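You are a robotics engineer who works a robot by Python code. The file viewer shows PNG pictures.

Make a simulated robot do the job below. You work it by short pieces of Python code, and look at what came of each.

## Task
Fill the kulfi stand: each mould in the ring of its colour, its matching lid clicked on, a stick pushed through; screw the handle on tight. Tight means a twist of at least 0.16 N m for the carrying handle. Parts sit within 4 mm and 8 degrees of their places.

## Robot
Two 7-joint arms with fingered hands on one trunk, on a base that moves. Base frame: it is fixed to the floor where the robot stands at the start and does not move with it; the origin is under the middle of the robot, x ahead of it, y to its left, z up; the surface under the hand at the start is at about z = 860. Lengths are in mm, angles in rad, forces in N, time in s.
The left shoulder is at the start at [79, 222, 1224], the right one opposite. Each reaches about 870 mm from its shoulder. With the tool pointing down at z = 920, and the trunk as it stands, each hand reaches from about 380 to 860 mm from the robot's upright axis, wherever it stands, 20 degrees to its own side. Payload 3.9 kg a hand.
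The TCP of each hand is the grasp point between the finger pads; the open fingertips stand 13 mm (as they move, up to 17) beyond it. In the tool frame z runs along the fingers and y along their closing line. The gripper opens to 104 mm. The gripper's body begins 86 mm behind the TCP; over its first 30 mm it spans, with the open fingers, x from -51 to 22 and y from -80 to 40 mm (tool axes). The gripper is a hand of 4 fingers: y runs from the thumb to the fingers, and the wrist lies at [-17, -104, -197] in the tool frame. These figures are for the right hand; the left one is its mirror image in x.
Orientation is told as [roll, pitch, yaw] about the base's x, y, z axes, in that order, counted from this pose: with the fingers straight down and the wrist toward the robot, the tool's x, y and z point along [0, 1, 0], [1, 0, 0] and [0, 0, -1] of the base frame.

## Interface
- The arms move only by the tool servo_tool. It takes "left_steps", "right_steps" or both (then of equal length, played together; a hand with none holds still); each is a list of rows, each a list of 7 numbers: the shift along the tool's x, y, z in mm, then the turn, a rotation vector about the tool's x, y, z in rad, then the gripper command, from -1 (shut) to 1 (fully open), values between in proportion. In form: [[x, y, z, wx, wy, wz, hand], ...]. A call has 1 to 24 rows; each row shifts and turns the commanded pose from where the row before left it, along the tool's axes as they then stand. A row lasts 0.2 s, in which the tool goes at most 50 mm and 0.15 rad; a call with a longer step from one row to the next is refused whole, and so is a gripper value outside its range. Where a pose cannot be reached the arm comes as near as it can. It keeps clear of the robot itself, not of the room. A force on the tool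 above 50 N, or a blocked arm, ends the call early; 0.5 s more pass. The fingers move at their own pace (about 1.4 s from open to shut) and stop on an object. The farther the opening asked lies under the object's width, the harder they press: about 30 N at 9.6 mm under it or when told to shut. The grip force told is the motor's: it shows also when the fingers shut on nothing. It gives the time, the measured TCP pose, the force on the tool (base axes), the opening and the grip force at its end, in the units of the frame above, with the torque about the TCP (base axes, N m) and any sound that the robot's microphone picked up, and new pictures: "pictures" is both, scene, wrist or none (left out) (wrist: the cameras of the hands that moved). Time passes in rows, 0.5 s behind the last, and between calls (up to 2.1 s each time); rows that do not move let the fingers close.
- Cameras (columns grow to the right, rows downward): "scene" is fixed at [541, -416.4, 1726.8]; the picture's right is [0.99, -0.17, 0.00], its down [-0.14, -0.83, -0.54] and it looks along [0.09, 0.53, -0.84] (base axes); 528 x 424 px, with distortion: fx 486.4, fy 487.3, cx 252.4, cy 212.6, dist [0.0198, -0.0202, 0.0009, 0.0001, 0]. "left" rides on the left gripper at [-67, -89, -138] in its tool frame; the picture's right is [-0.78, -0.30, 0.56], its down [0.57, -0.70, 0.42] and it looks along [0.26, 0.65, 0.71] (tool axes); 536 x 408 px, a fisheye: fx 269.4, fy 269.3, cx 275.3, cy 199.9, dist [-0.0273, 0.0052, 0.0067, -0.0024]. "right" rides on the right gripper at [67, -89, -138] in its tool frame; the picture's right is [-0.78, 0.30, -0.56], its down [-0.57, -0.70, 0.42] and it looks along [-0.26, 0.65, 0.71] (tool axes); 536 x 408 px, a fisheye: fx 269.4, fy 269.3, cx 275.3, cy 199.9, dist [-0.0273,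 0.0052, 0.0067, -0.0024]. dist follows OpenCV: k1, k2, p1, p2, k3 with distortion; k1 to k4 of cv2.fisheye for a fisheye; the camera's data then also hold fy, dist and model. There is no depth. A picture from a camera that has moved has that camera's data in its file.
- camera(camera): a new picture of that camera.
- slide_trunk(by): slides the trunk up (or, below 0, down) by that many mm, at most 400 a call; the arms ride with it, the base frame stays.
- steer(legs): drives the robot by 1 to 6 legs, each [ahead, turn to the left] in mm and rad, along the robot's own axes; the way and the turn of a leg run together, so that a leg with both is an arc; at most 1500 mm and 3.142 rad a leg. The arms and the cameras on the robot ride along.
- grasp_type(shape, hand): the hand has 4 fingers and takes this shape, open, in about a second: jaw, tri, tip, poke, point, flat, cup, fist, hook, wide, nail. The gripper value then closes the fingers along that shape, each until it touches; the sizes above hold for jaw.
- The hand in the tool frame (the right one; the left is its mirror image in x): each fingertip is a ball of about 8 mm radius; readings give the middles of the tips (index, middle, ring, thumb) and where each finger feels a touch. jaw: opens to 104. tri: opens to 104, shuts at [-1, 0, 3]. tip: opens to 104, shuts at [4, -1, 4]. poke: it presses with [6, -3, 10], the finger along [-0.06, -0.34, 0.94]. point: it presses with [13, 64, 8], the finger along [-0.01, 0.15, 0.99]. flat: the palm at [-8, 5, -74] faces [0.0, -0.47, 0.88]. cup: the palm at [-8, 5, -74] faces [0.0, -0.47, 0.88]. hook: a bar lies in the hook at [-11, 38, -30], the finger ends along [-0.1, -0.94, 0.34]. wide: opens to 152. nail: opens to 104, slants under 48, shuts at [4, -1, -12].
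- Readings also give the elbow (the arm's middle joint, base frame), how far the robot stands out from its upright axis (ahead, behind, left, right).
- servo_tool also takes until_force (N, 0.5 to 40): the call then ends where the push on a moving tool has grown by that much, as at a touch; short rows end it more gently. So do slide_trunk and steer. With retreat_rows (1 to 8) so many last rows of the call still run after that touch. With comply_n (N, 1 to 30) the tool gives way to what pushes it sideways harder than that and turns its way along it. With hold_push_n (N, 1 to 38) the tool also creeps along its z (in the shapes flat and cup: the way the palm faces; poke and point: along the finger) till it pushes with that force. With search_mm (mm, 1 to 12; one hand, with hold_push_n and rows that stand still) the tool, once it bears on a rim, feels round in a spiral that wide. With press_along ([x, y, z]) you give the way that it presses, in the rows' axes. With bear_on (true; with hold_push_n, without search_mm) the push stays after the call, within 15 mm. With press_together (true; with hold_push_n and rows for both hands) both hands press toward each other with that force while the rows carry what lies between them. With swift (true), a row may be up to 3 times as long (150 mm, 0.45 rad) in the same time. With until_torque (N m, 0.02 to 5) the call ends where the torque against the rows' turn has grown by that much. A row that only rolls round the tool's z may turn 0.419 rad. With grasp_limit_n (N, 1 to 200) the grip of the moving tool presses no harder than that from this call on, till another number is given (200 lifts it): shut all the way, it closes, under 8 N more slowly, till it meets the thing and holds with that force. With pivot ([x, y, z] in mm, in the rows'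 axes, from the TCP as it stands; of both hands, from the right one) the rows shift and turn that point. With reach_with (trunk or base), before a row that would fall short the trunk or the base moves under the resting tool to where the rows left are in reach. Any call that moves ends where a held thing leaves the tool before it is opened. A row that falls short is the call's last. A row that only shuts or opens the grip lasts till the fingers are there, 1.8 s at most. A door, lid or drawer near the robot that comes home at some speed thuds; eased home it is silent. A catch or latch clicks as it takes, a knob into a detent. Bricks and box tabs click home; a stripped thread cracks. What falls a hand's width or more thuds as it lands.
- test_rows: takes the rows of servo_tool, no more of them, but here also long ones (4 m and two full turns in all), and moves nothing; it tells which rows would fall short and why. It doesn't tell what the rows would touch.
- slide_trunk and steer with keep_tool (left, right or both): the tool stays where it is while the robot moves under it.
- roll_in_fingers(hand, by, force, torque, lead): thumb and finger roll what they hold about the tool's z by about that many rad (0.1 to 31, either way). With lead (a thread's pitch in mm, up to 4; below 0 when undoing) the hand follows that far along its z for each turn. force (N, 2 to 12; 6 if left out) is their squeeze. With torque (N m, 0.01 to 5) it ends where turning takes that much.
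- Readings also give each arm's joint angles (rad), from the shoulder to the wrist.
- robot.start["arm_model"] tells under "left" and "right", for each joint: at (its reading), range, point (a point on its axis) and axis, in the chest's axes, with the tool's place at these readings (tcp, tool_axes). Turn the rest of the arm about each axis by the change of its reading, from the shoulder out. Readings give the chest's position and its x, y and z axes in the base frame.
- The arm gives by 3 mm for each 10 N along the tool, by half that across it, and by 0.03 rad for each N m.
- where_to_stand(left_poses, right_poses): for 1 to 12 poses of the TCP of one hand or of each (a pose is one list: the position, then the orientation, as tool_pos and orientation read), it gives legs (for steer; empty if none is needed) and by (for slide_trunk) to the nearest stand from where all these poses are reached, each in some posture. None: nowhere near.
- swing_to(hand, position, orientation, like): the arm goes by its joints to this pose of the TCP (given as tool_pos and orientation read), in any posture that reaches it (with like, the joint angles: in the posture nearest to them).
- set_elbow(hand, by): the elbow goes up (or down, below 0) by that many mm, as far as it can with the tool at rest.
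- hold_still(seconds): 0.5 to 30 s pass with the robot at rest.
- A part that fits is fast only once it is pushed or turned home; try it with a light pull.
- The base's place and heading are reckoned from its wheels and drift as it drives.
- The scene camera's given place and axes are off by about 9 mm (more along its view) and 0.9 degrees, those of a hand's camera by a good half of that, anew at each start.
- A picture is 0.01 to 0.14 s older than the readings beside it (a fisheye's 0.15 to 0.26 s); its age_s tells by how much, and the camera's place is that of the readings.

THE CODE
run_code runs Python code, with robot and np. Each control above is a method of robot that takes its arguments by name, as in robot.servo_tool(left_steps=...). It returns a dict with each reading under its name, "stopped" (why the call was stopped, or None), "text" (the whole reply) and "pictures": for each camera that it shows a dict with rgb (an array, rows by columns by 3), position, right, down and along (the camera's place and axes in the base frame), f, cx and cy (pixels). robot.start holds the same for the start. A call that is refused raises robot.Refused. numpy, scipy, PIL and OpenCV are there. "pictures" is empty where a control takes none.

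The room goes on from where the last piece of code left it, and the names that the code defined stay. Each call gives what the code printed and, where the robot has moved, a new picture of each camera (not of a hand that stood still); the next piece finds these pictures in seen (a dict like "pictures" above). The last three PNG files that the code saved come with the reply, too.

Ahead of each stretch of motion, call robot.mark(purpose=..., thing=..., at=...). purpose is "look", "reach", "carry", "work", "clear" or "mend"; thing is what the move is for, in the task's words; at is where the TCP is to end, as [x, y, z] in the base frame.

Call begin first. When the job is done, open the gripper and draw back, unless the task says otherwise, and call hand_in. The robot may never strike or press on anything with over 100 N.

Request:
begin()

```text
The code runs in /workdir/runs/start0.
t: 0.0
left_tool_pos: [519.9, 312.5, 1150.2]
left_orientation: [0.0, 0.0, 0.001]
left_ft_force: [-0.8, 0.0, -0.7]
left_ft_torque: [0.01, 0.03, 0.0]
left_finger_gap: 103.6
left_grasp_force: 0.0
left_shape: jaw
left_fingertips: [[-11.8, 59.2, 4.0], [11.2, 59.9, 4.3], [35.3, 60.2, -0.2], [-0.1, -60.0, 1.0]]
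left_joint angles: [0.435, 1.011, 0.087, 2.25, 0.988, -1.808, 0.637]
left_elbow: [198.5, 458.7, 1102.8]
right_tool_pos: [555.0, -244.7, 1132.7]
right_orientation: [0.0, 0.0, 0.001]
right_ft_force: [0.7, -0.6, 0.4]
right_ft_torque: [-0.03, -0.02, 0.0]
right_finger_gap: 103.6
right_grasp_force: 0.1
right_shape: jaw
right_fingertips: [[12.7, 58.8, 2.8], [-11.2, 60.2, 4.6], [-34.6, 59.1, 0.3], [0.5, -59.8, 2.1]]
right_joint angles: [0.983, 1.506, -0.635, 1.885, -1.782, 1.295, -2.485]
right_elbow: [202.4, -486.5, 1264.7]
trunk travel left (down, up): [-675.0, 265.0]
robot x, y, heading: [-2.4, 4.9, -0.002]
stands out: [632.0, 235.0, 540.0, 553.0]
chest position: [-0.2, -0.6, 1223.1]
chest axes: [[1.0, 0.0, -0.0002], [0.0, 1.0, 0.0], [0.0002, 0.0, 1.0]]
at 0 s; pictures: scene, right, left
```

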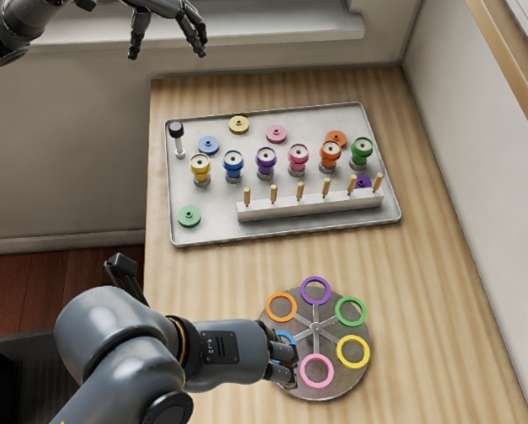

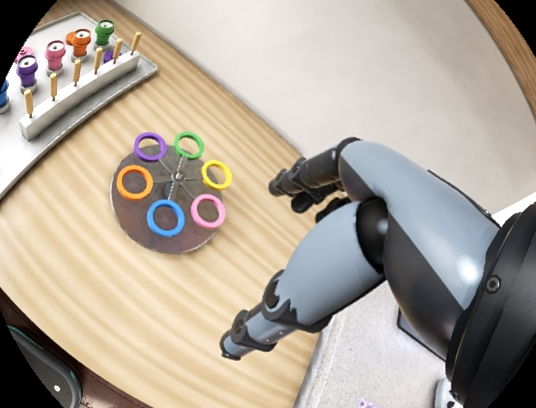

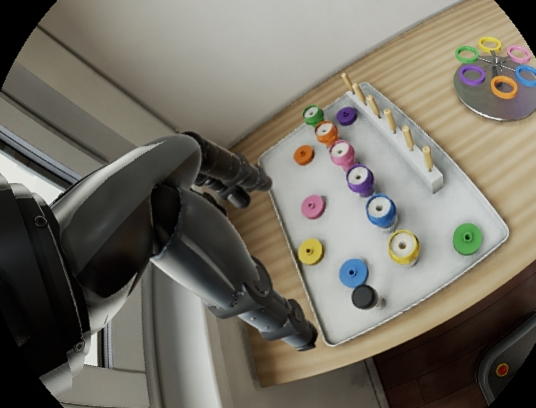

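```python
import numpy as np, cv2, json
from PIL import Image
S=robot.start
print(S.keys())
for k,v in S['pictures'].items():
    print(k,{a:(b if a!='rgb' else b.shape) for a,b in v.items()})
print(json.dumps(S['arm_model'],default=lambda o:o.tolist() if hasattr(o,'tolist') else str(o)))
def crop(p,box,s,name):
    im=Image.fromarray(np.asarray(p['rgb']).astype(np.uint8)).crop(box)
    im=im.resize((im.width*s,im.height*s),Image.BICUBIC); im.save(name)
crop(S['pictures']['scene'],(150,90,420,260),5,'a.png')
crop(S['pictures']['scene'],(240,260,400,420),6,'b.png')
crop(S['pictures']['left'],(250,20,536,360),4,'c.png')
```

```text
dict_keys(['stopped', 'text', 't', 'left_tool_pos', 'left_orientation', 'left_ft_force', 'left_ft_torque', 'left_finger_gap', 'left_grasp_force', 'left_shape', 'left_fingertips', 'left_joint angles', 'left_elbow', 'right_tool_pos', 'right_orientation', 'right_ft_force', 'right_ft_torque', 'right_finger_gap', 'right_grasp_force', 'right_shape', 'right_fingertips', 'right_joint angles', 'right_elbow', 'trunk travel left (down, up)', 'robot x, y, heading', 'stands out', 'chest position', 'chest axes', 'pictures', 'arm_model'])
scene {'position': array([ 541. , -416.4, 1726.8]), 'right': array([ 0.9858, -0.168 ,  0.    ]), 'down': array([-0.1417, -0.8317, -0.5369]), 'along': array([ 0.0902,  0.5293, -0.8436]), 'f': 486.4, 'cx': 252.4, 'cy': 212.6, 'fy': 487.3, 'dist': array([ 0.0198, -0.0202,  0.0009,  0.0001,  0.    ]), 'model': 'radial', 'age_s': 0.034, 'rgb': (424, 528, 3)}
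right {'position': array([ 465. , -178.8, 1270.9]), 'right': array([ 0.2971, -0.7755,  0.5569]), 'down': array([-0.7005, -0.5734, -0.4248]), 'along': array([ 0.6488, -0.264 , -0.7137]), 'f': 269.4, 'cx': 275.3, 'cy': 199.9, 'fy': 269.3, 'dist': array([-0.0273,  0.0052,  0.0067, -0.0024]), 'model': 'fisheye', 'age_s': 0.201, 'rgb': (408, 536, 3)}
left {'position': array([ 431.1,  244.5, 1289.7]), 'right': array([-0.297 , -0.7757, -0.5569]), 'down': array([-0.7019,  0.5728, -0.4235]), 'along': array([ 0.6475,  0.2652, -0.7146]), 'f': 269.4, 'cx': 275.3, 'cy': 199.9, 'fy': 269.3, 'dist': array([-0.0273,  0.0052,  0.0067, -0.0024]), 'model': 'fisheye', 'age_s': 0.244, 'rgb': (408, 536, 3)}
{"left": {"at": [0.43459, 1.00967, 0.08709, 2.25043, 0.98786, -1.80746, 0.63792], "range": [[-1.15192, 2.96706], [-0.40143, 2.56563], [-2.56563, 2.56563], [0.03491, 2.51327], [-2.86234, 2.86234], [-2.00713, 2.00713], [-3.00197, 3.00197]], "point": [[69.8, 153.5, 0.1], [78.4, 222.5, 1.9], [106.1, 294.1, -38.4], [197.0, 459.0, -118.5], [273.6, 413.7, -48.8], [414.9, 329.1, 125.5], [448.0, 329.2, 81.6]], "axis": [[0.0001, -0.9553, -0.2955], [0.907, -0.1244, 0.4023], [-0.3194, -0.8258, 0.4647], [0.3523, -0.5587, -0.7508], [-0.4835, 0.5782, -0.6572], [-0.4751, -0.8039, -0.3579], [-0.6014, -0.0003, 0.799]], "slides": [false, false, false, false, false, false, false], "tcp": [519.3, 312.4, -71.1], "tool_axes": [[-0.0009, 1.0, -0.0003], [1.0, 0.0009, -0.0005], [-0.0005, -0.0003, -1.0]]}, "right": {"at": [0.9821, 1.50622, -0.63617, 1.88408, -1.7825, 1.29503, -2.48622], "range": [[-1.15192, 2.96706], [-0.40143, 2.56563], [-2.56563, 2.56563], [0.03491, 2.51327], [-2.86234, 2.86234], [-2.00713, 2.00713], [-3.00197, 3.00197]], "point": [[69.8, -153.5, 0.1], [86.9, -220.4, 8.8], [112.6, -302.9, 16.4], [199.7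, -486.2, 42.4], [300.7, -446.3, 73.8], [449.7, -261.4, 107.2], [482.8, -261.4, 63.3]], "axis": [[-0.0001, -0.9553, 0.2955], [-0.5551, -0.2458, -0.7946], [0.2965, -0.9511, 0.0871], [-0.2953, -0.0046, 0.9554], [0.7726, 0.5871, 0.2417], [-0.4874, 0.7924, -0.3667], [0.6018, 0.0005, -0.7987]], "slides": [false, false, false, false, false, false, false], "tcp": [554.2, -244.5, -89.3], "tool_axes": [[-0.0008, 1.0, 0.0001], [1.0, 0.0008, 0.0], [0.0, 0.0001, -1.0]]}}
at 0 s; pictures: a.png, b.png, c.png
```

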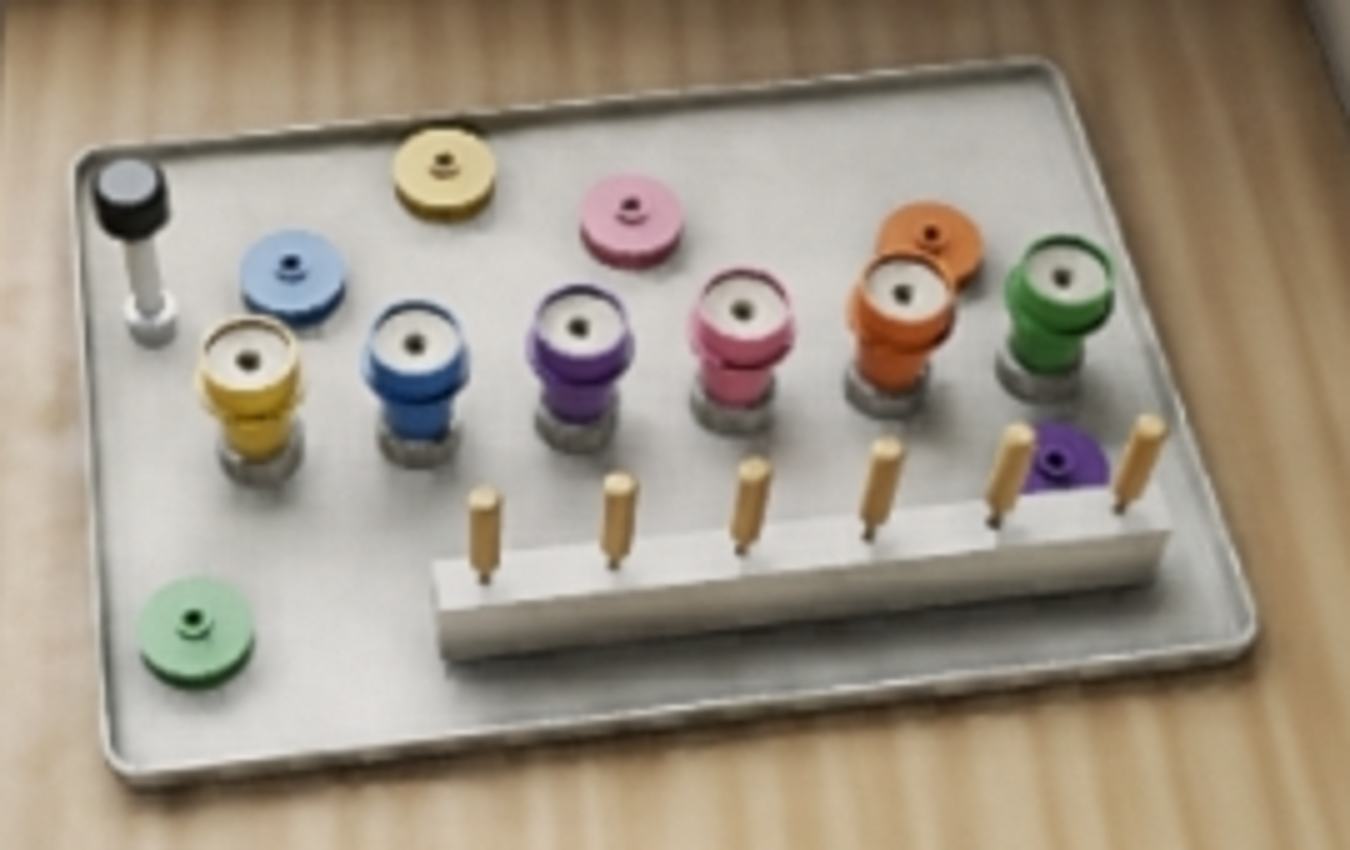

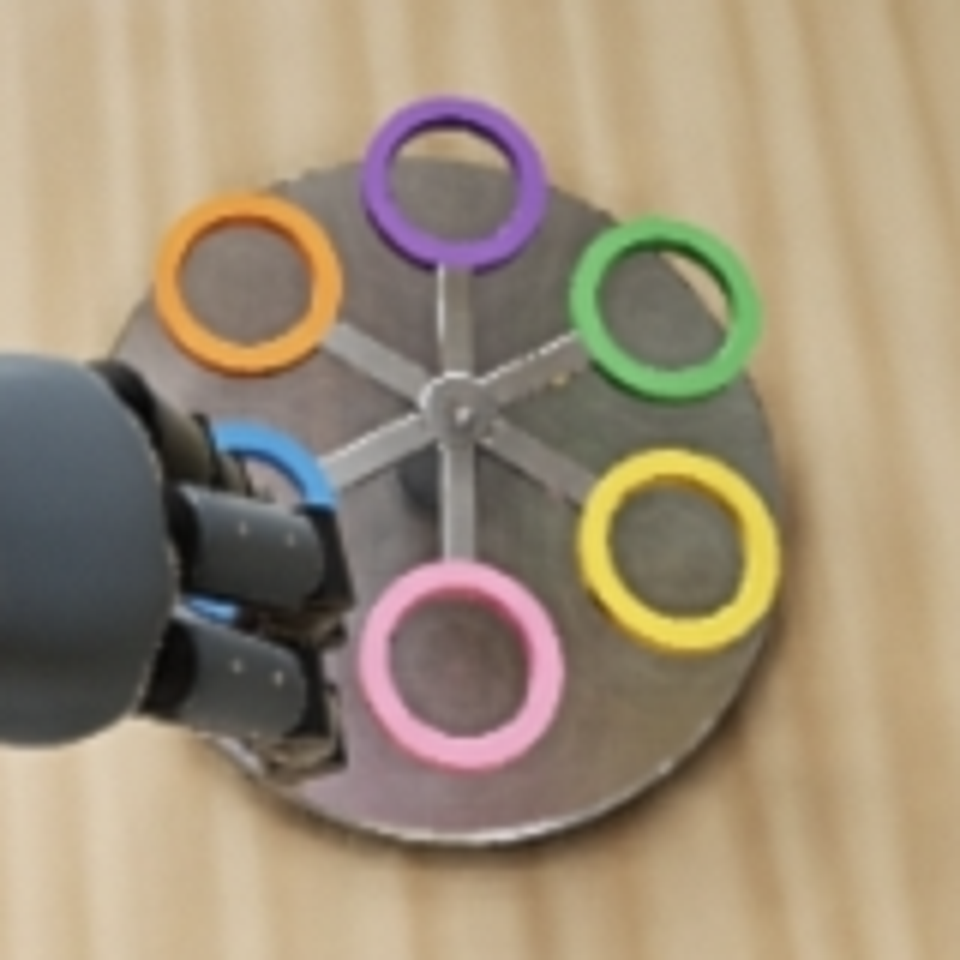

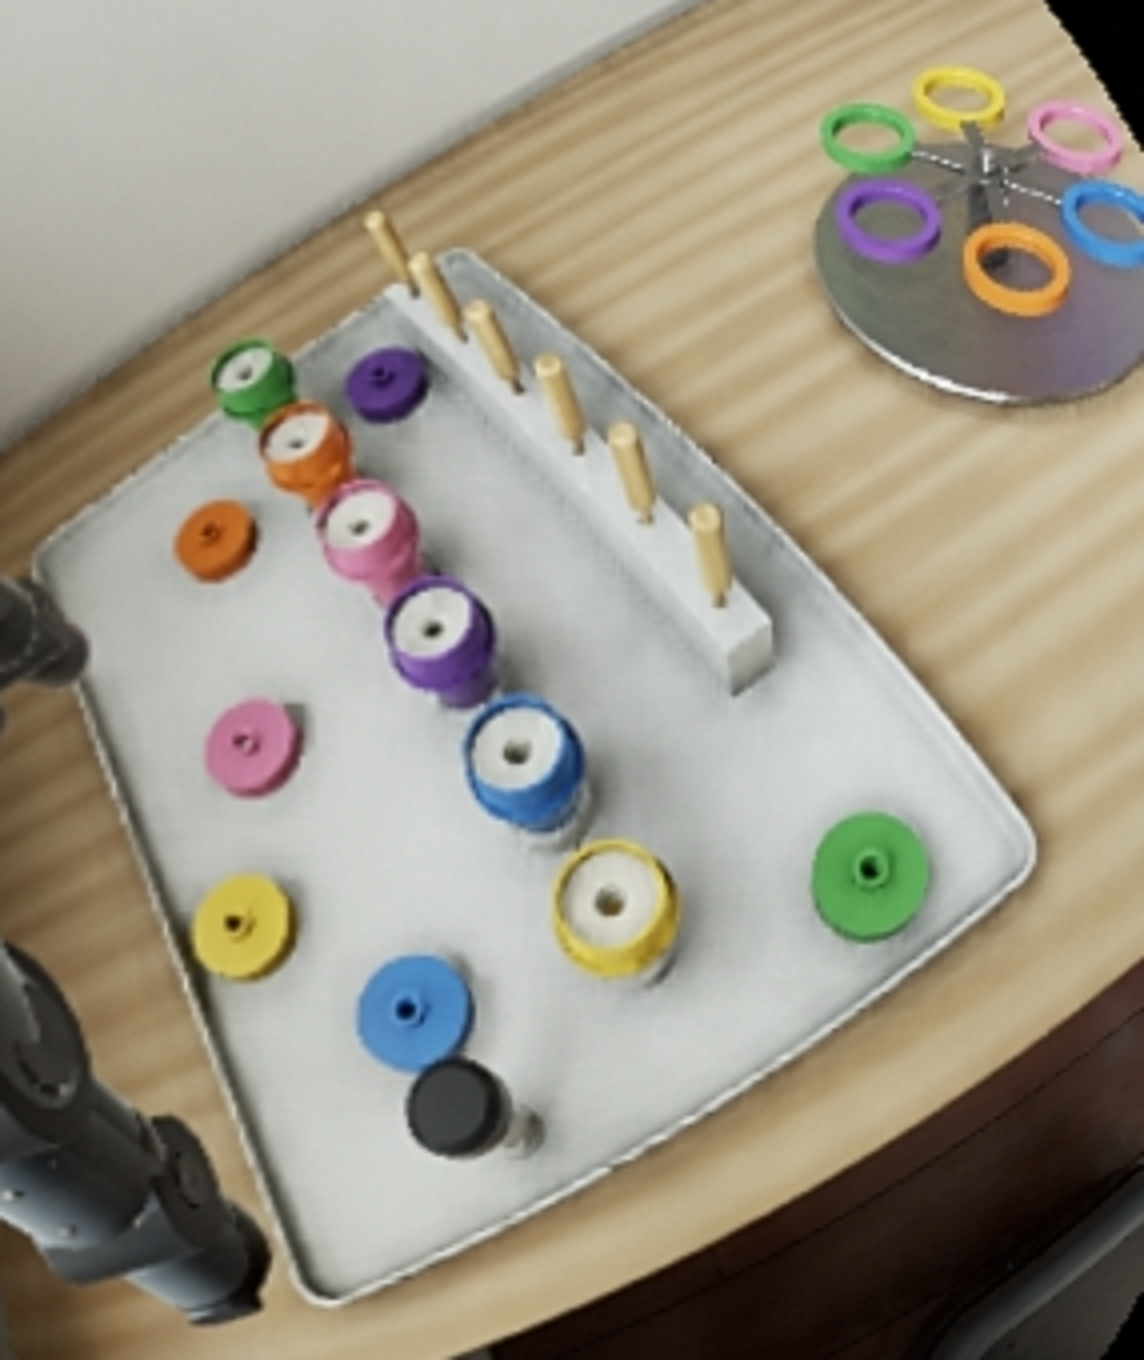

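```python
crop(S['pictures']['right'],(0,0,180,170),7,'a.png')
crop(S['pictures']['right'],(95,115,250,270),7,'b.png')
crop(S['pictures']['left'],(436,20,536,130),10,'c.png')
```

```text
at 0 s; pictures: a.png, b.png, c.png
```

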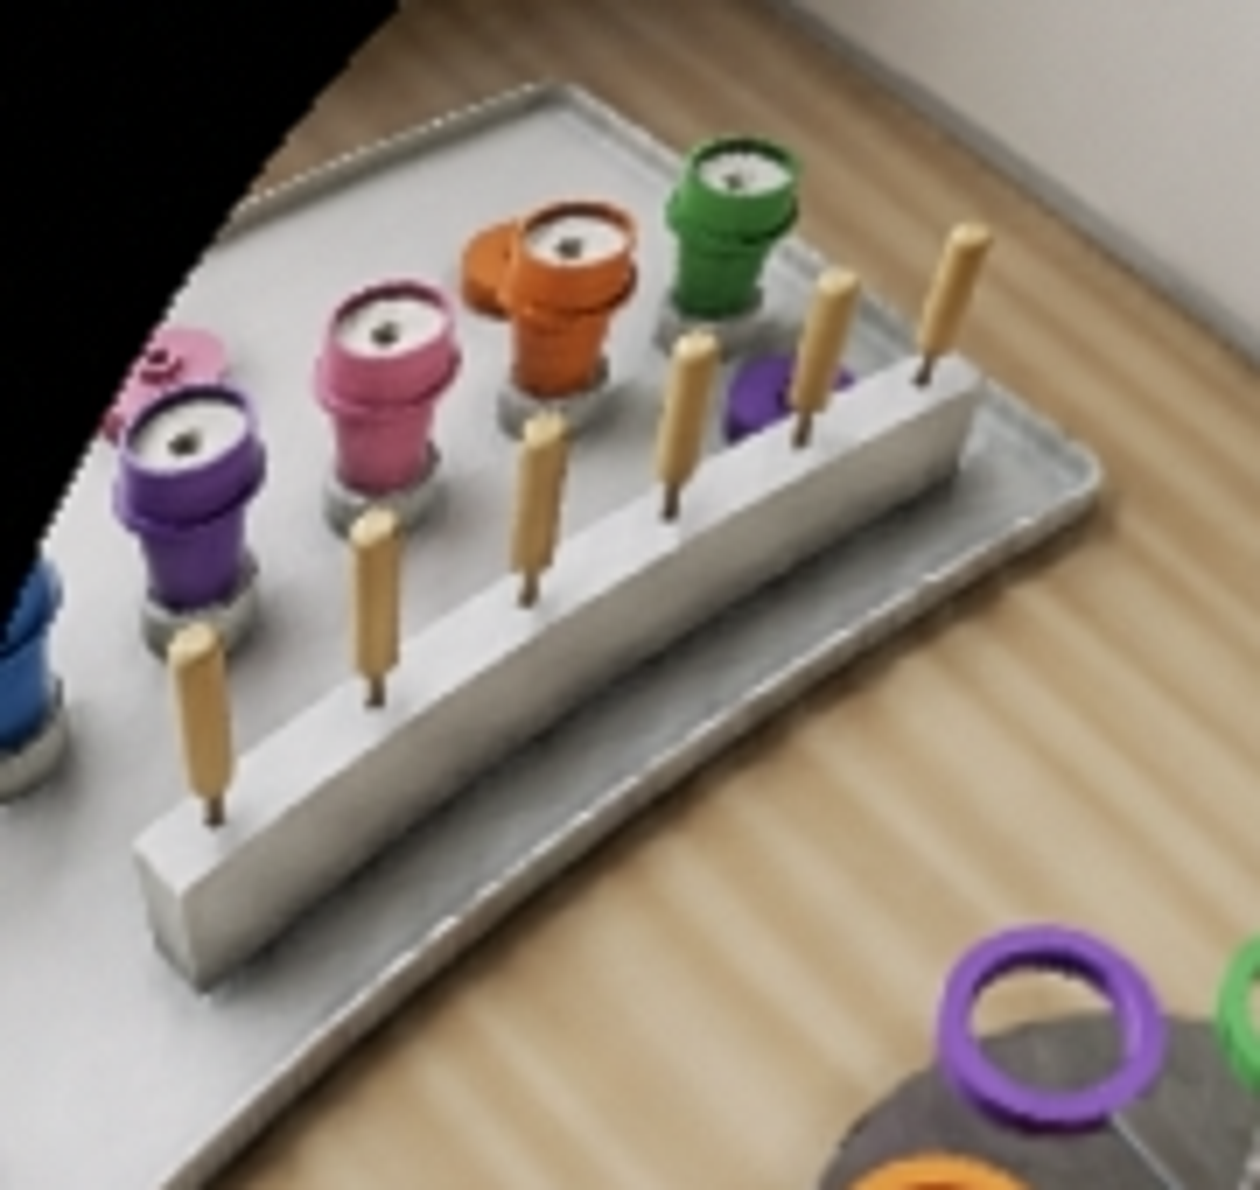

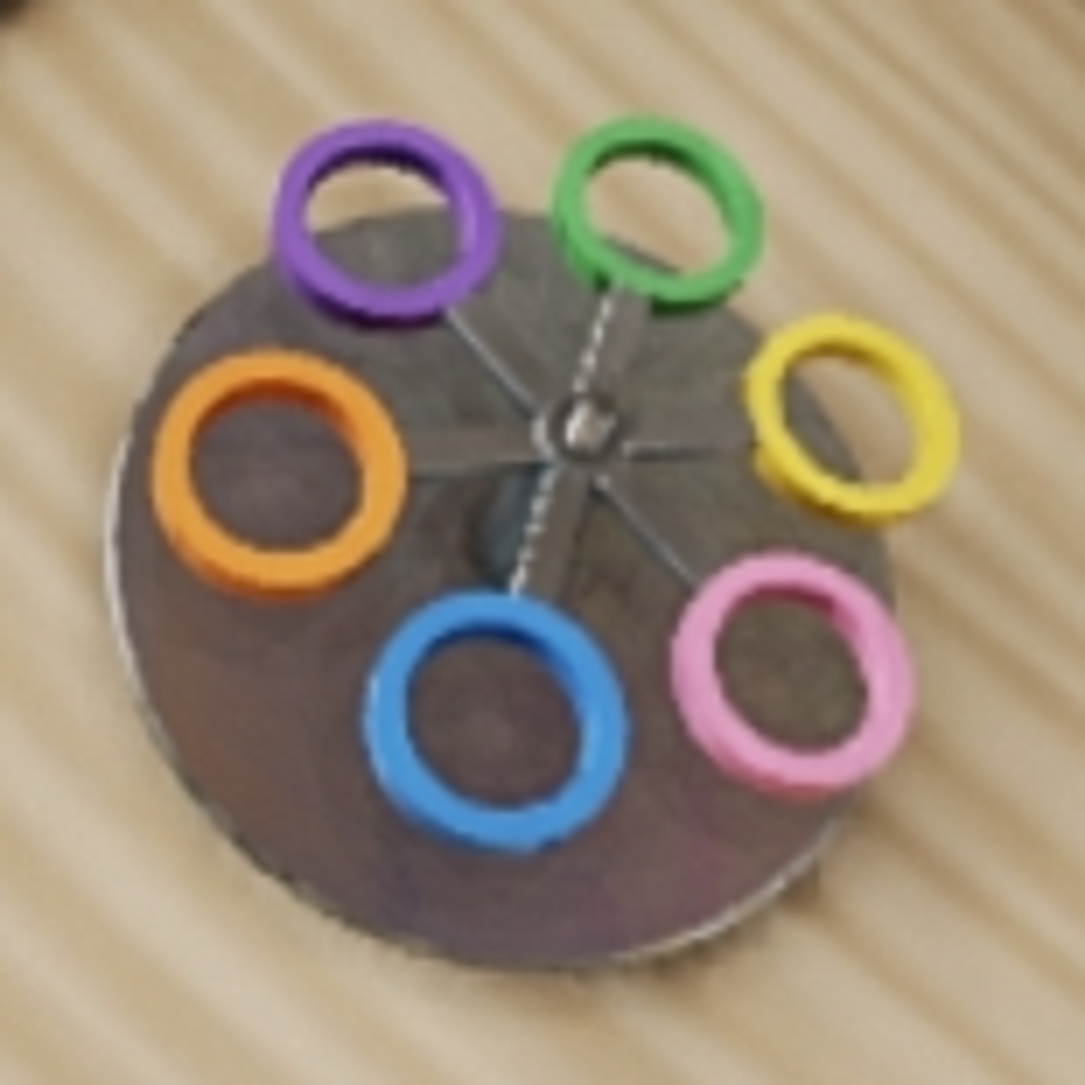

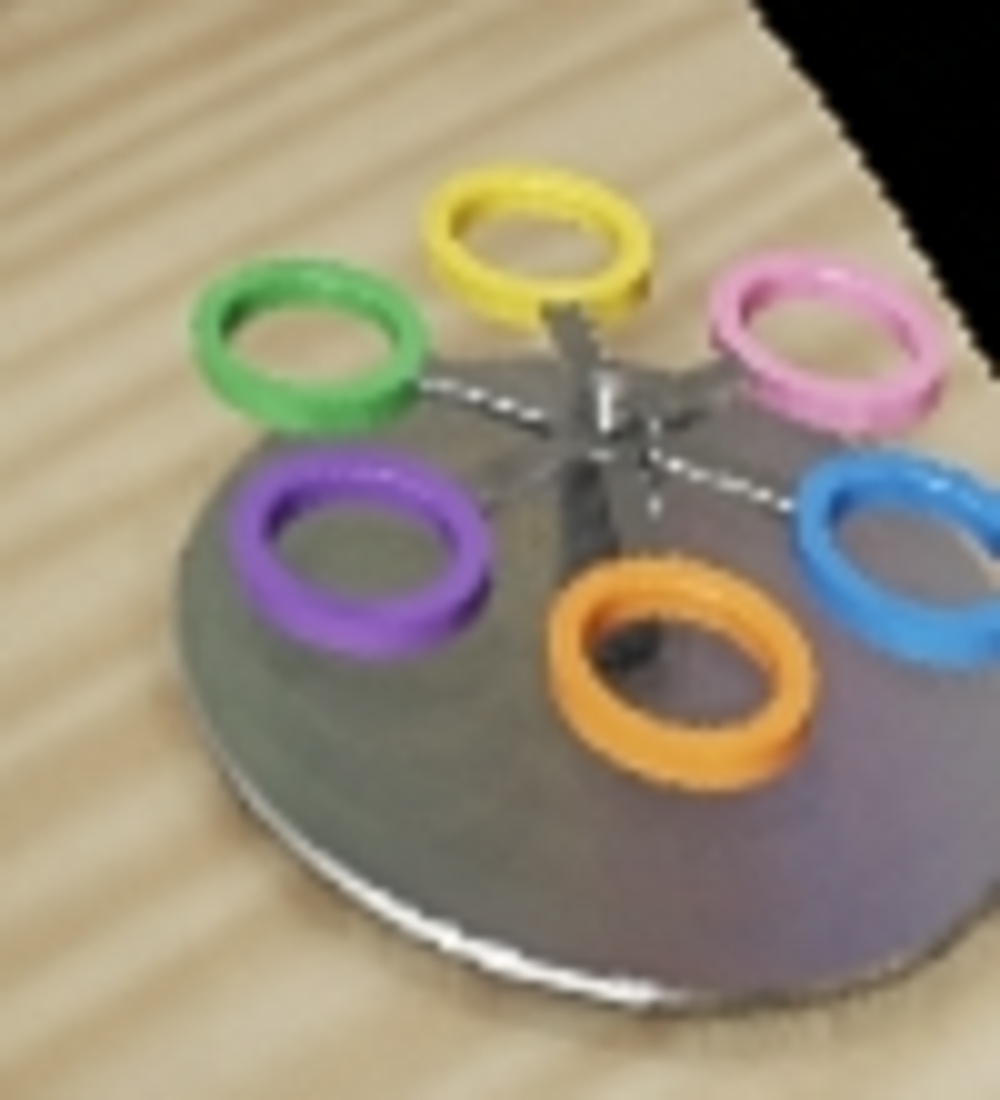

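```python
from scipy.spatial.transform import Rotation as Rot
from scipy.optimize import least_squares
np.set_printoptions(precision=1,suppress=True,linewidth=160)
def camR(p):
    M=np.array([p['right'],p['down'],p['along']]).T
    u,_,vt=np.linalg.svd(M); return u@vt
def proj_c(p,Xc):
    Xc=np.atleast_2d(Xc); d=p['dist']
    if p['model']=='fisheye':
        r=np.hypot(Xc[:,0],Xc[:,1])+1e-12; th=np.arctan2(r,Xc[:,2])
        td=th*(1+d[0]*th**2+d[1]*th**4+d[2]*th**6+d[3]*th**8)
        x=Xc[:,0]/r*td; y=Xc[:,1]/r*td
    else:
        a=Xc[:,0]/Xc[:,2]; b=Xc[:,1]/Xc[:,2]; r2=a*a+b*b
        k=1+d[0]*r2+d[1]*r2**2+d[4]*r2**3
        x=a*k+2*d[2]*a*b+d[3]*(r2+2*a*a); y=b*k+d[2]*(r2+2*b*b)+2*d[3]*a*b
    return np.c_[p['f']*x+p['cx'],p['fy']*y+p['cy']]
def campose(p,c=None):
    R=camR(p); t=np.array(p['position'],float)
    if c is not None:
        t=t+R@c[:3]; R=R@Rot.from_rotvec(c[3:6]).as_matrix()
    return R,t
def proj(p,X,c=None):
    R,t=campose(p,c); return proj_c(p,(np.atleast_2d(X)-t)@R)
def ray(p,uv,c=None):
    K=np.array([[p['f'],0,p['cx']],[0,p['fy'],p['cy']],[0,0,1]]); uv=np.array(uv,float).reshape(-1,1,2)
    if p['model']=='fisheye': n=cv2.fisheye.undistortPoints(uv,K,np.array(p['dist'],float))
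    else: n=cv2.undistortPoints(uv,K,np.array(p['dist'],float))
    n=np.c_[n.reshape(-1,2),np.ones(len(n))]; R,t=campose(p,c); d=n@R.T
    return t,d/np.linalg.norm(d,axis=1,keepdims=True)
def onz(p,uv,z,c=None):
    t,d=ray(p,uv,c); return t+d*((z-t[2])/d[:,2:3])
P0=S['pictures']
def U(x0,y0,s): return lambda X,Y:(x0+X/s-.5,y0+Y/s-.5)
sa=U(150,90,5); sb=U(240,260,6); lc=U(250,20,4); ra=U(0,0,7); rb=U(95,115,7); ld=U(436,20,10)
obs0={
'm_yellow':{'scene':sa(248,360),'left':lc(609,902)},
'm_blue':{'scene':sa(414,344),'left':lc(515,753)},
'm_purple':{'scene':sa(578,327),'left':lc(432,628),'right':ra(183,443)},
'm_pink':{'scene':sa(743,311),'left':lc(360,528),'right':ra(386,334)},
'm_orange':{'scene':sa(903,294),'left':lc(297,444),'right':ra(570,248)},
'm_green':{'scene':sa(1062,277),'left':lc(245,374),'right':ra(737,181)},
'l_green':{'scene':sa(193,618),'left':lc(869,869)},
'l_blue':{'scene':sa(290,263),'left':lc(405,1010)},
'l_yellow':{'scene':sa(444,160),'left':lc(234,923)},
'l_pink':{'scene':sa(631,205),'left':lc(245,742),'right':ra(160,358)},
'l_orange':{'scene':sa(931,234),'left':lc(209,532)},
'l_purple':{'scene':sa(1054,459),'left':lc(380,374)},
's0':{'scene':sa(485,496),'left':lc(706,516),'right':ra(195,638)},
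's1':{'scene':sa(620,481),'left':lc(623,433),'right':ra(375,522)},
's2':{'scene':sa(755,465),'left':lc(548,364),'right':ra(545,426)},
's3':{'scene':sa(887,447),'left':lc(479,308),'right':ra(698,344)},
's4':{'scene':sa(1019,432),'left':lc(421,261),'right':ra(839,279)},
's5':{'scene':sa(1151,424),'left':lc(374,218),'right':ra(971,234)},
'b0':{'scene':sa(485,581),'left':lc(721,602),'right':ra(215,822)},
'b1':{'scene':sa(613,566),'left':lc(646,520),'right':ra(375,703)},
'b2':{'scene':sa(741,552),'left':lc(580,451),'right':ra(527,602)},
'b3':{'scene':sa(868,538),'left':lc(518,389),'right':ra(669,516)},
'b4':{'scene':sa(994,524),'left':lc(463,337),'right':ra(801,443)},
'b5':{'scene':sa(1119,511),'left':lc(415,293),'right':ra(922,381)},
'h':{'scene':sa(130,182),'left':lc(453,1108)},
'r_purple':{'scene':sb(455,181),'left':ld(360,540),'right':rb(387,216)},
'r_green':{'scene':sb(666,305),'left':ld(312,332),'right':rb(659,207)},
'r_yellow':{'scene':sb(679,549),'left':ld(538,236),'right':rb(853,413)},
'r_pink':{'scene':sb(461,664),'left':ld(828,327),'right':rb(794,667)},
'r_orange':{'scene':sb(249,281),'left':ld(684,660),'right':rb(280,467)},
'r_blue':{'right':rb(497,716),'left':ld(930,545)},
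'stud':{'scene':sb(460,408),'left':ld(603,380),'right':rb(592,412)},
}
names=list(obs0); cams=['scene','left','right']
def tri(rays):
    A=np.zeros((3,3)); b=np.zeros(3)
    for t,d in rays:
        d=d.ravel(); M=np.eye(3)-np.outer(d,d); A+=M; b+=M@t
    return np.linalg.solve(A,b)
X0=np.array([tri([ray(P0[c],uv) for c,uv in obs0[n].items()]) for n in names])
sig={'scene':np.array([4,4,7,.009,.009,.009]),'left':np.array([3,3,3,.005,.005,.005]),'right':np.array([3,3,3,.005,.005,.005])}
def res(x):
    r=[]; C={c:x[6*i:6*i+6]*sig[c] for i,c in enumerate(cams)}; X=x[18:].reshape(-1,3)
    for n,Xi in zip(names,X):
        for c,uv in obs0[n].items(): r+=list((proj(P0[c],Xi,C[c])[0]-uv)/.3)
    return np.r_[r,x[:18]]
o=least_squares(res,np.r_[np.zeros(18),X0.ravel()])
print(o.x[:18].reshape(3,6), np.sqrt(np.mean(o.fun**2)))
CAL={c:o.x[6*i:6*i+6]*sig[c] for i,c in enumerate(cams)}
W={n:X for n,X in zip(names,o.x[18:].reshape(-1,3))}
for n,a in zip(names,X0): print(n,W[n],a)
```

```text
[[ 0.1 -0.6  0.8  0.7  0.9 -0.3]
 [ 0.2  1.  -0.8 -0.3 -0.4  1.2]
 [ 0.9 -0.4  0.9 -0.6  0.8 -0.4]] 0.6698026931693033
m_yellow [548.4 236.8 928.2] [545.1 231.7 929. ]
m_blue [618.3 234.9 927.4] [614.2 229.6 929.4]
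m_purple [687.4 232.7 927.5] [680.4 227.5 934. ]
m_pink [758.3 231.1 925.7] [750.4 226.2 932.1]
m_orange [828.2 229.1 925.8] [819.4 224.4 931.8]
m_green [897.6 226.2 926.6] [888.2 221.8 932.1]
l_green [511.  144.2 880.8] [508.3 139.1 879.6]
l_blue [573.8 327.6 881.5] [569.4 320.6 884.9]
l_yellow [652.2 378.3 881.7] [645.9 369.1 887.8]
l_pink [732.7 335.9 881.3] [723.7 327.3 890.8]
l_orange [865.5 297.1 880. ] [858.  290.6 883.5]
l_purple [884.6 164.7 879.6] [879.  160.  881.4]
s0 [629.8 127.1 962.5] [625.1 124.2 966.8]
s1 [682.6 125.6 962.4] [677.1 122.9 966.6]
s2 [735.8 124.4 962.1] [729.8 121.9 966.2]
s3 [788.8 124.5 962.1] [782.3 122.1 966. ]
s4 [841.9 123.5 961.7] [834.9 121.2 965.5]
s5 [894.6 119.3 961. ] [887.3 117.2 964.6]
b0 [629.6 127.9 902.8] [624.7 124.6 907.9]
b1 [682.9 126.7 902.7] [677.2 123.6 907.9]
b2 [735.8 125.2 902.2] [729.6 122.2 907.3]
b3 [789.  123.4 902.6] [782.2 120.6 907.5]
b4 [842.1 121.7 902.7] [834.8 119.  907.4]
b5 [894.9 119.7 902.7] [887.1 117.2 907.3]
h [508.6 312.4 960.7] [505.6 306.8 962.5]
r_purple [719.7 -81.6 921.5] [715.9 -82.7 923.8]
r_green [ 770.3 -129.5  921.7] [ 766.8 -130.3  923.4]
r_yellow [ 754.7 -198.   921. ] [ 752.1 -198.9  921.8]
r_pink [ 687.4 -218.3  921.3] [ 685.1 -219.6  922.2]
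r_orange [ 652.5 -102.5  921.6] [ 649.1 -103.8  923.9]
r_blue [ 634.9 -171.   922.8] [ 632.9 -166.5  929.9]
stud [ 703.4 -150.8  931.7] [ 700.5 -151.8  933.2]
at 0 s; pictures: none, as the robot has not moved
```

```python
def gam(p,box,s,name,g=0.6):
    a=(np.asarray(p['rgb'])/255.)**g*255
    crop({'rgb':a},box,s,name)
gam(P0['scene'],(0,0,528,424),3,'a.png'); gam(P0['left'],(0,0,536,408),3,'b.png'); gam(P0['right'],(0,0,536,408),3,'c.png')
for uv in [(150,80),(146,200),(143,280),(402,65),(470,240),(527,380)]: print(uv,onz(P0['scene'],uv,860,CAL['scene']))
for uv in [(259,388),(400,352),(536,265)]: print(uv,onz(P0['left'],uv,860,CAL['left']))
```

```text
(150, 80) [[454.7 576.2 860. ]]
(146, 200) [[424.8 206.  860. ]]
(143, 280) [[409.3  19.2 860. ]]
(402, 65) [[1110.4  526.5  860. ]]
(470, 240) [[1070.9   -1.6  860. ]]
(527, 380) [[1054.2 -280.1  860. ]]
(259, 388) [[456.2 586.1 860. ]]
(400, 352) [[420.4 318.7 860. ]]
(536, 265) [[403.7  70.2 860. ]]
at 0 s; pictures: a.png, b.png, c.png
```

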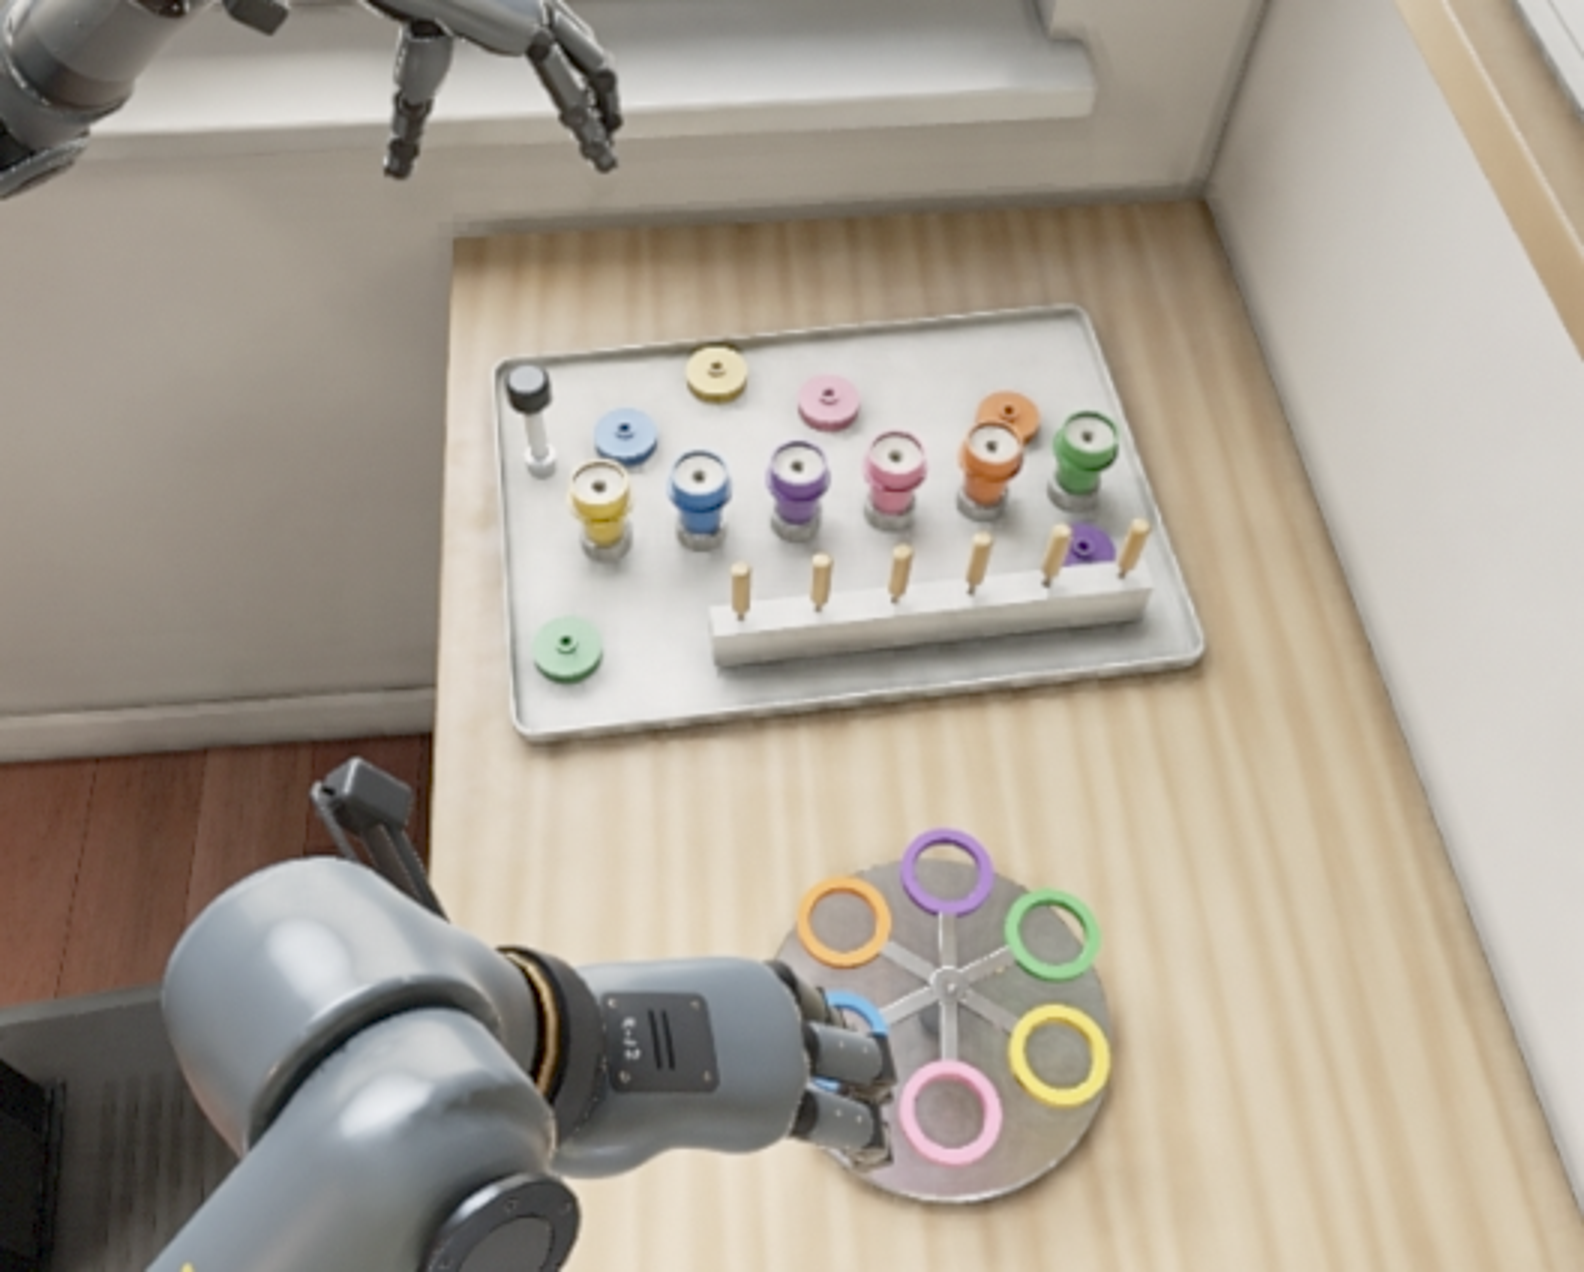

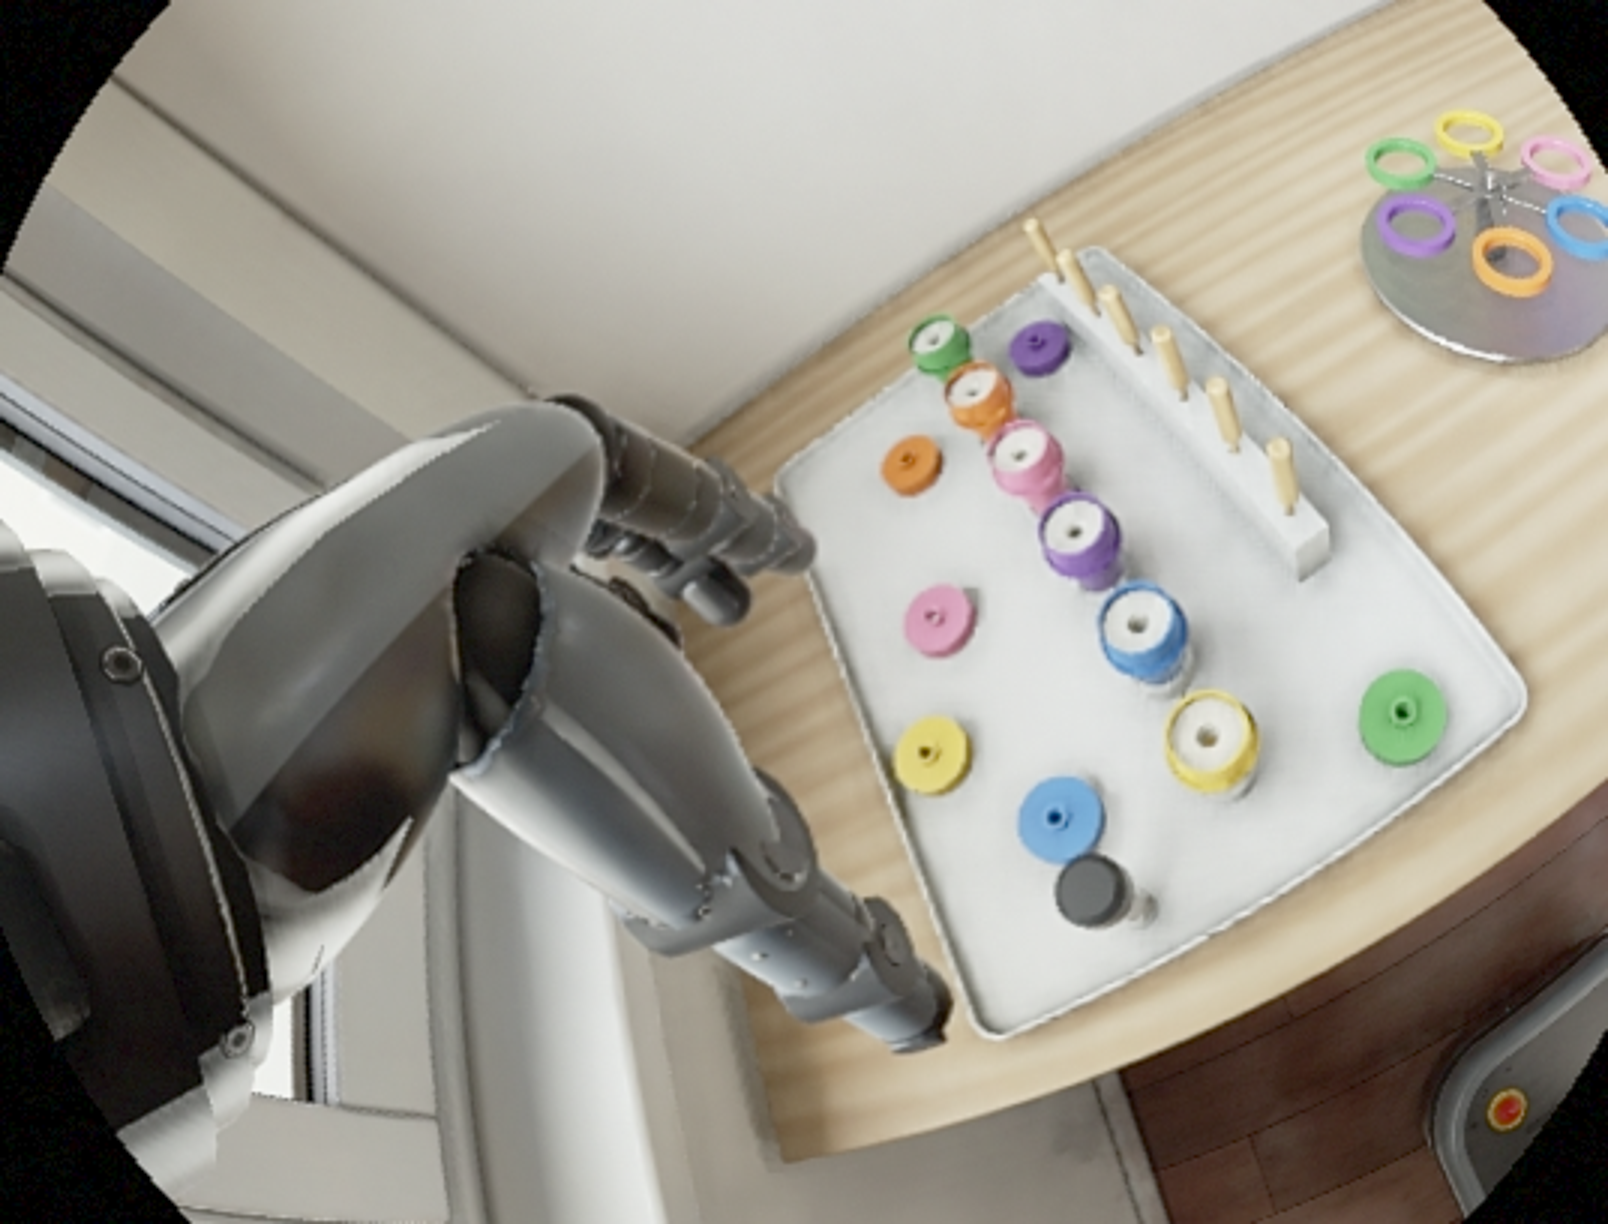

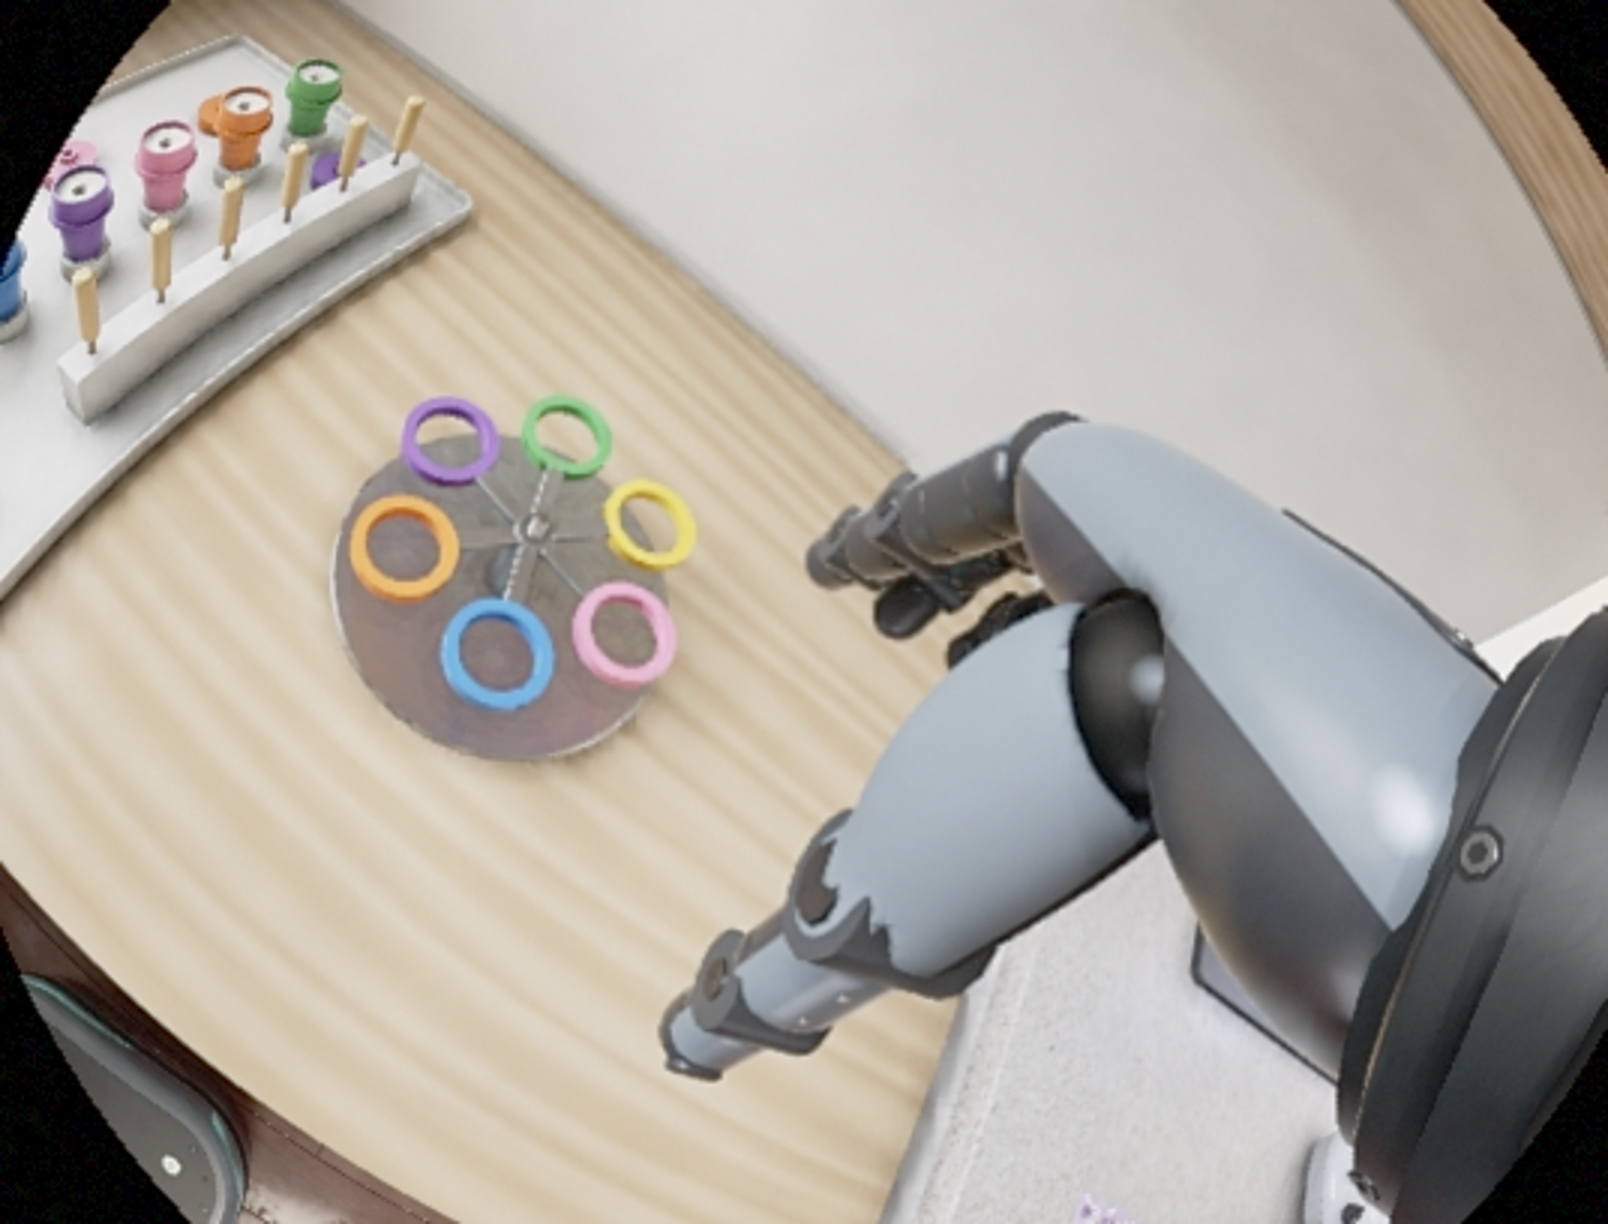

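```python
for z in (150,200,250,300,350):
    print(z,onz(P0['left'],[(1608/3,930/3),(1500/3,1010/3),(1432/3,1100/3),(1470/3,1220/3)],z,CAL['left'])[:,:2].tolist().__repr__()[:0],
      onz(P0['left'],[(1608/3,930/3),(1500/3,1010/3),(1432/3,1100/3),(1470/3,1220/3)],z,CAL['left'])[:,:2].ravel(),
      onz(P0['right'],[(30/3,975/3),(190/3,1070/3),(245/3,1150/3),(235/3,1220/3)],z,CAL['right'])[:,:2].ravel(),
      onz(P0['scene'],[(0,1015/3),(160/3,990/3)],z,CAL['scene'])[:,:2].ravel())
print(onz(P0['left'],[(1120/3,1070/3),(1170/3,1220/3)],0,CAL['left']),onz(P0['scene'],[(0,762/3),(430/3,735/3)],0,CAL['scene']))
def pose(p,yaw): return [float(p[0]),float(p[1]),float(p[2]),0.,0.,float(yaw)]
for yaw in (0,-.5,-.8,-1.2):
    L=[pose(W['m_green']+[0,0,-8],yaw),pose(W['m_green']+[0,0,80],yaw),pose(W['s5'],yaw),pose(W['l_purple'],yaw),pose(W['l_orange'],yaw)]
    r=robot.where_to_stand(left_poses=L); print(yaw,r['text'])
    r=robot.where_to_stand(left_poses=L+[pose(W['r_yellow']+[0,0,140],yaw),pose(W['r_yellow'],yaw)]); print(yaw,r['text'])
for yaw in (0,.5,.8,1.2):
    L=[pose(W['m_green']+[0,0,-8],yaw),pose(W['m_green']+[0,0,80],yaw),pose(W['s5'],yaw),pose(W['l_purple'],yaw),pose(W['l_orange'],yaw)]
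    r=robot.where_to_stand(right_poses=L); print(yaw,r['text'])
```

```text
150  [ 219.2 -117.1  230.9   63.4  180.2  194.2   -9.   213.5] [ 204.3  164.3  240.6  -78.8  185.5 -184.2   85.3 -208.4] [-170.2  242.4   -0.5  241.5]
200  [ 228.4 -101.2  239.5   71.4  191.   196.4   10.1  214.9] [ 216.1  148.9  250.8  -83.3  198.1 -184.1  102.4 -207.2] [-147.5  221.6   16.7  220.8]
250  [237.5 -85.3 248.1  79.4 201.8 198.6  29.2 216.3] [ 227.9  133.5  260.9  -87.9  210.7 -184.   119.5 -206. ] [-124.9  200.8   34.   200. ]
300  [246.6 -69.4 256.8  87.3 212.7 200.9  48.4 217.7] [ 239.6  118.1  271.1  -92.5  223.3 -183.8  136.5 -204.8] [-102.2  180.    51.2  179.3]
350  [255.7 -53.5 265.4  95.3 223.5 203.1  67.5 219.1] [ 251.4  102.7  281.3  -97.   235.9 -183.7  153.6 -203.6] [-79.6 159.3  68.5 158.5]
[[447.2 587.9   0. ]
 [175.4 612.6   0. ]] [[-274.6  656.1    0. ]
 [ 285.5  602.4    0. ]]
0 legs: [[150.0, 0.0], [0.0, -0.262]]
by: 0.0
0 legs: [[150.0, 0.0], [0.0, -0.262]]
by: 0.0
-0.5 legs: [[0.0, 0.464], [167.7, 0.0], [0.0, -0.726]]
by: -100.0
-0.5 legs: [[150.0, 0.0], [0.0, -0.262]]
by: -100.0
-0.8 legs: [[0.0, 0.983], [270.4, 0.0], [0.0, -2.553]]
by: 0.0
-0.8 legs: [[0.0, 0.983], [270.4, 0.0], [0.0, -2.553]]
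by: 0.0
-1.2 legs: [[0.0, 1.107], [335.4, 0.0], [0.0, -2.677]]
by: -100.0
-1.2 legs: [[0.0, 1.107], [335.4, 0.0], [0.0, -2.677]]
by: -100.0
0 legs: [[0.0, 1.107], [335.4, 0.0], [0.0, -0.845]]
by: -100.0
0.5 legs: [[0.0, 1.107], [167.7, 0.0], [0.0, -0.059]]
by: 0.0
0.8 legs: [[0.0, 0.983], [270.4, 0.0], [0.0, 0.065]]
by: 0.0
1.2 legs: [[0.0, 0.983], [270.4, 0.0], [0.0, 0.065]]
by: 0.0
at 0 s; pictures: scene
```

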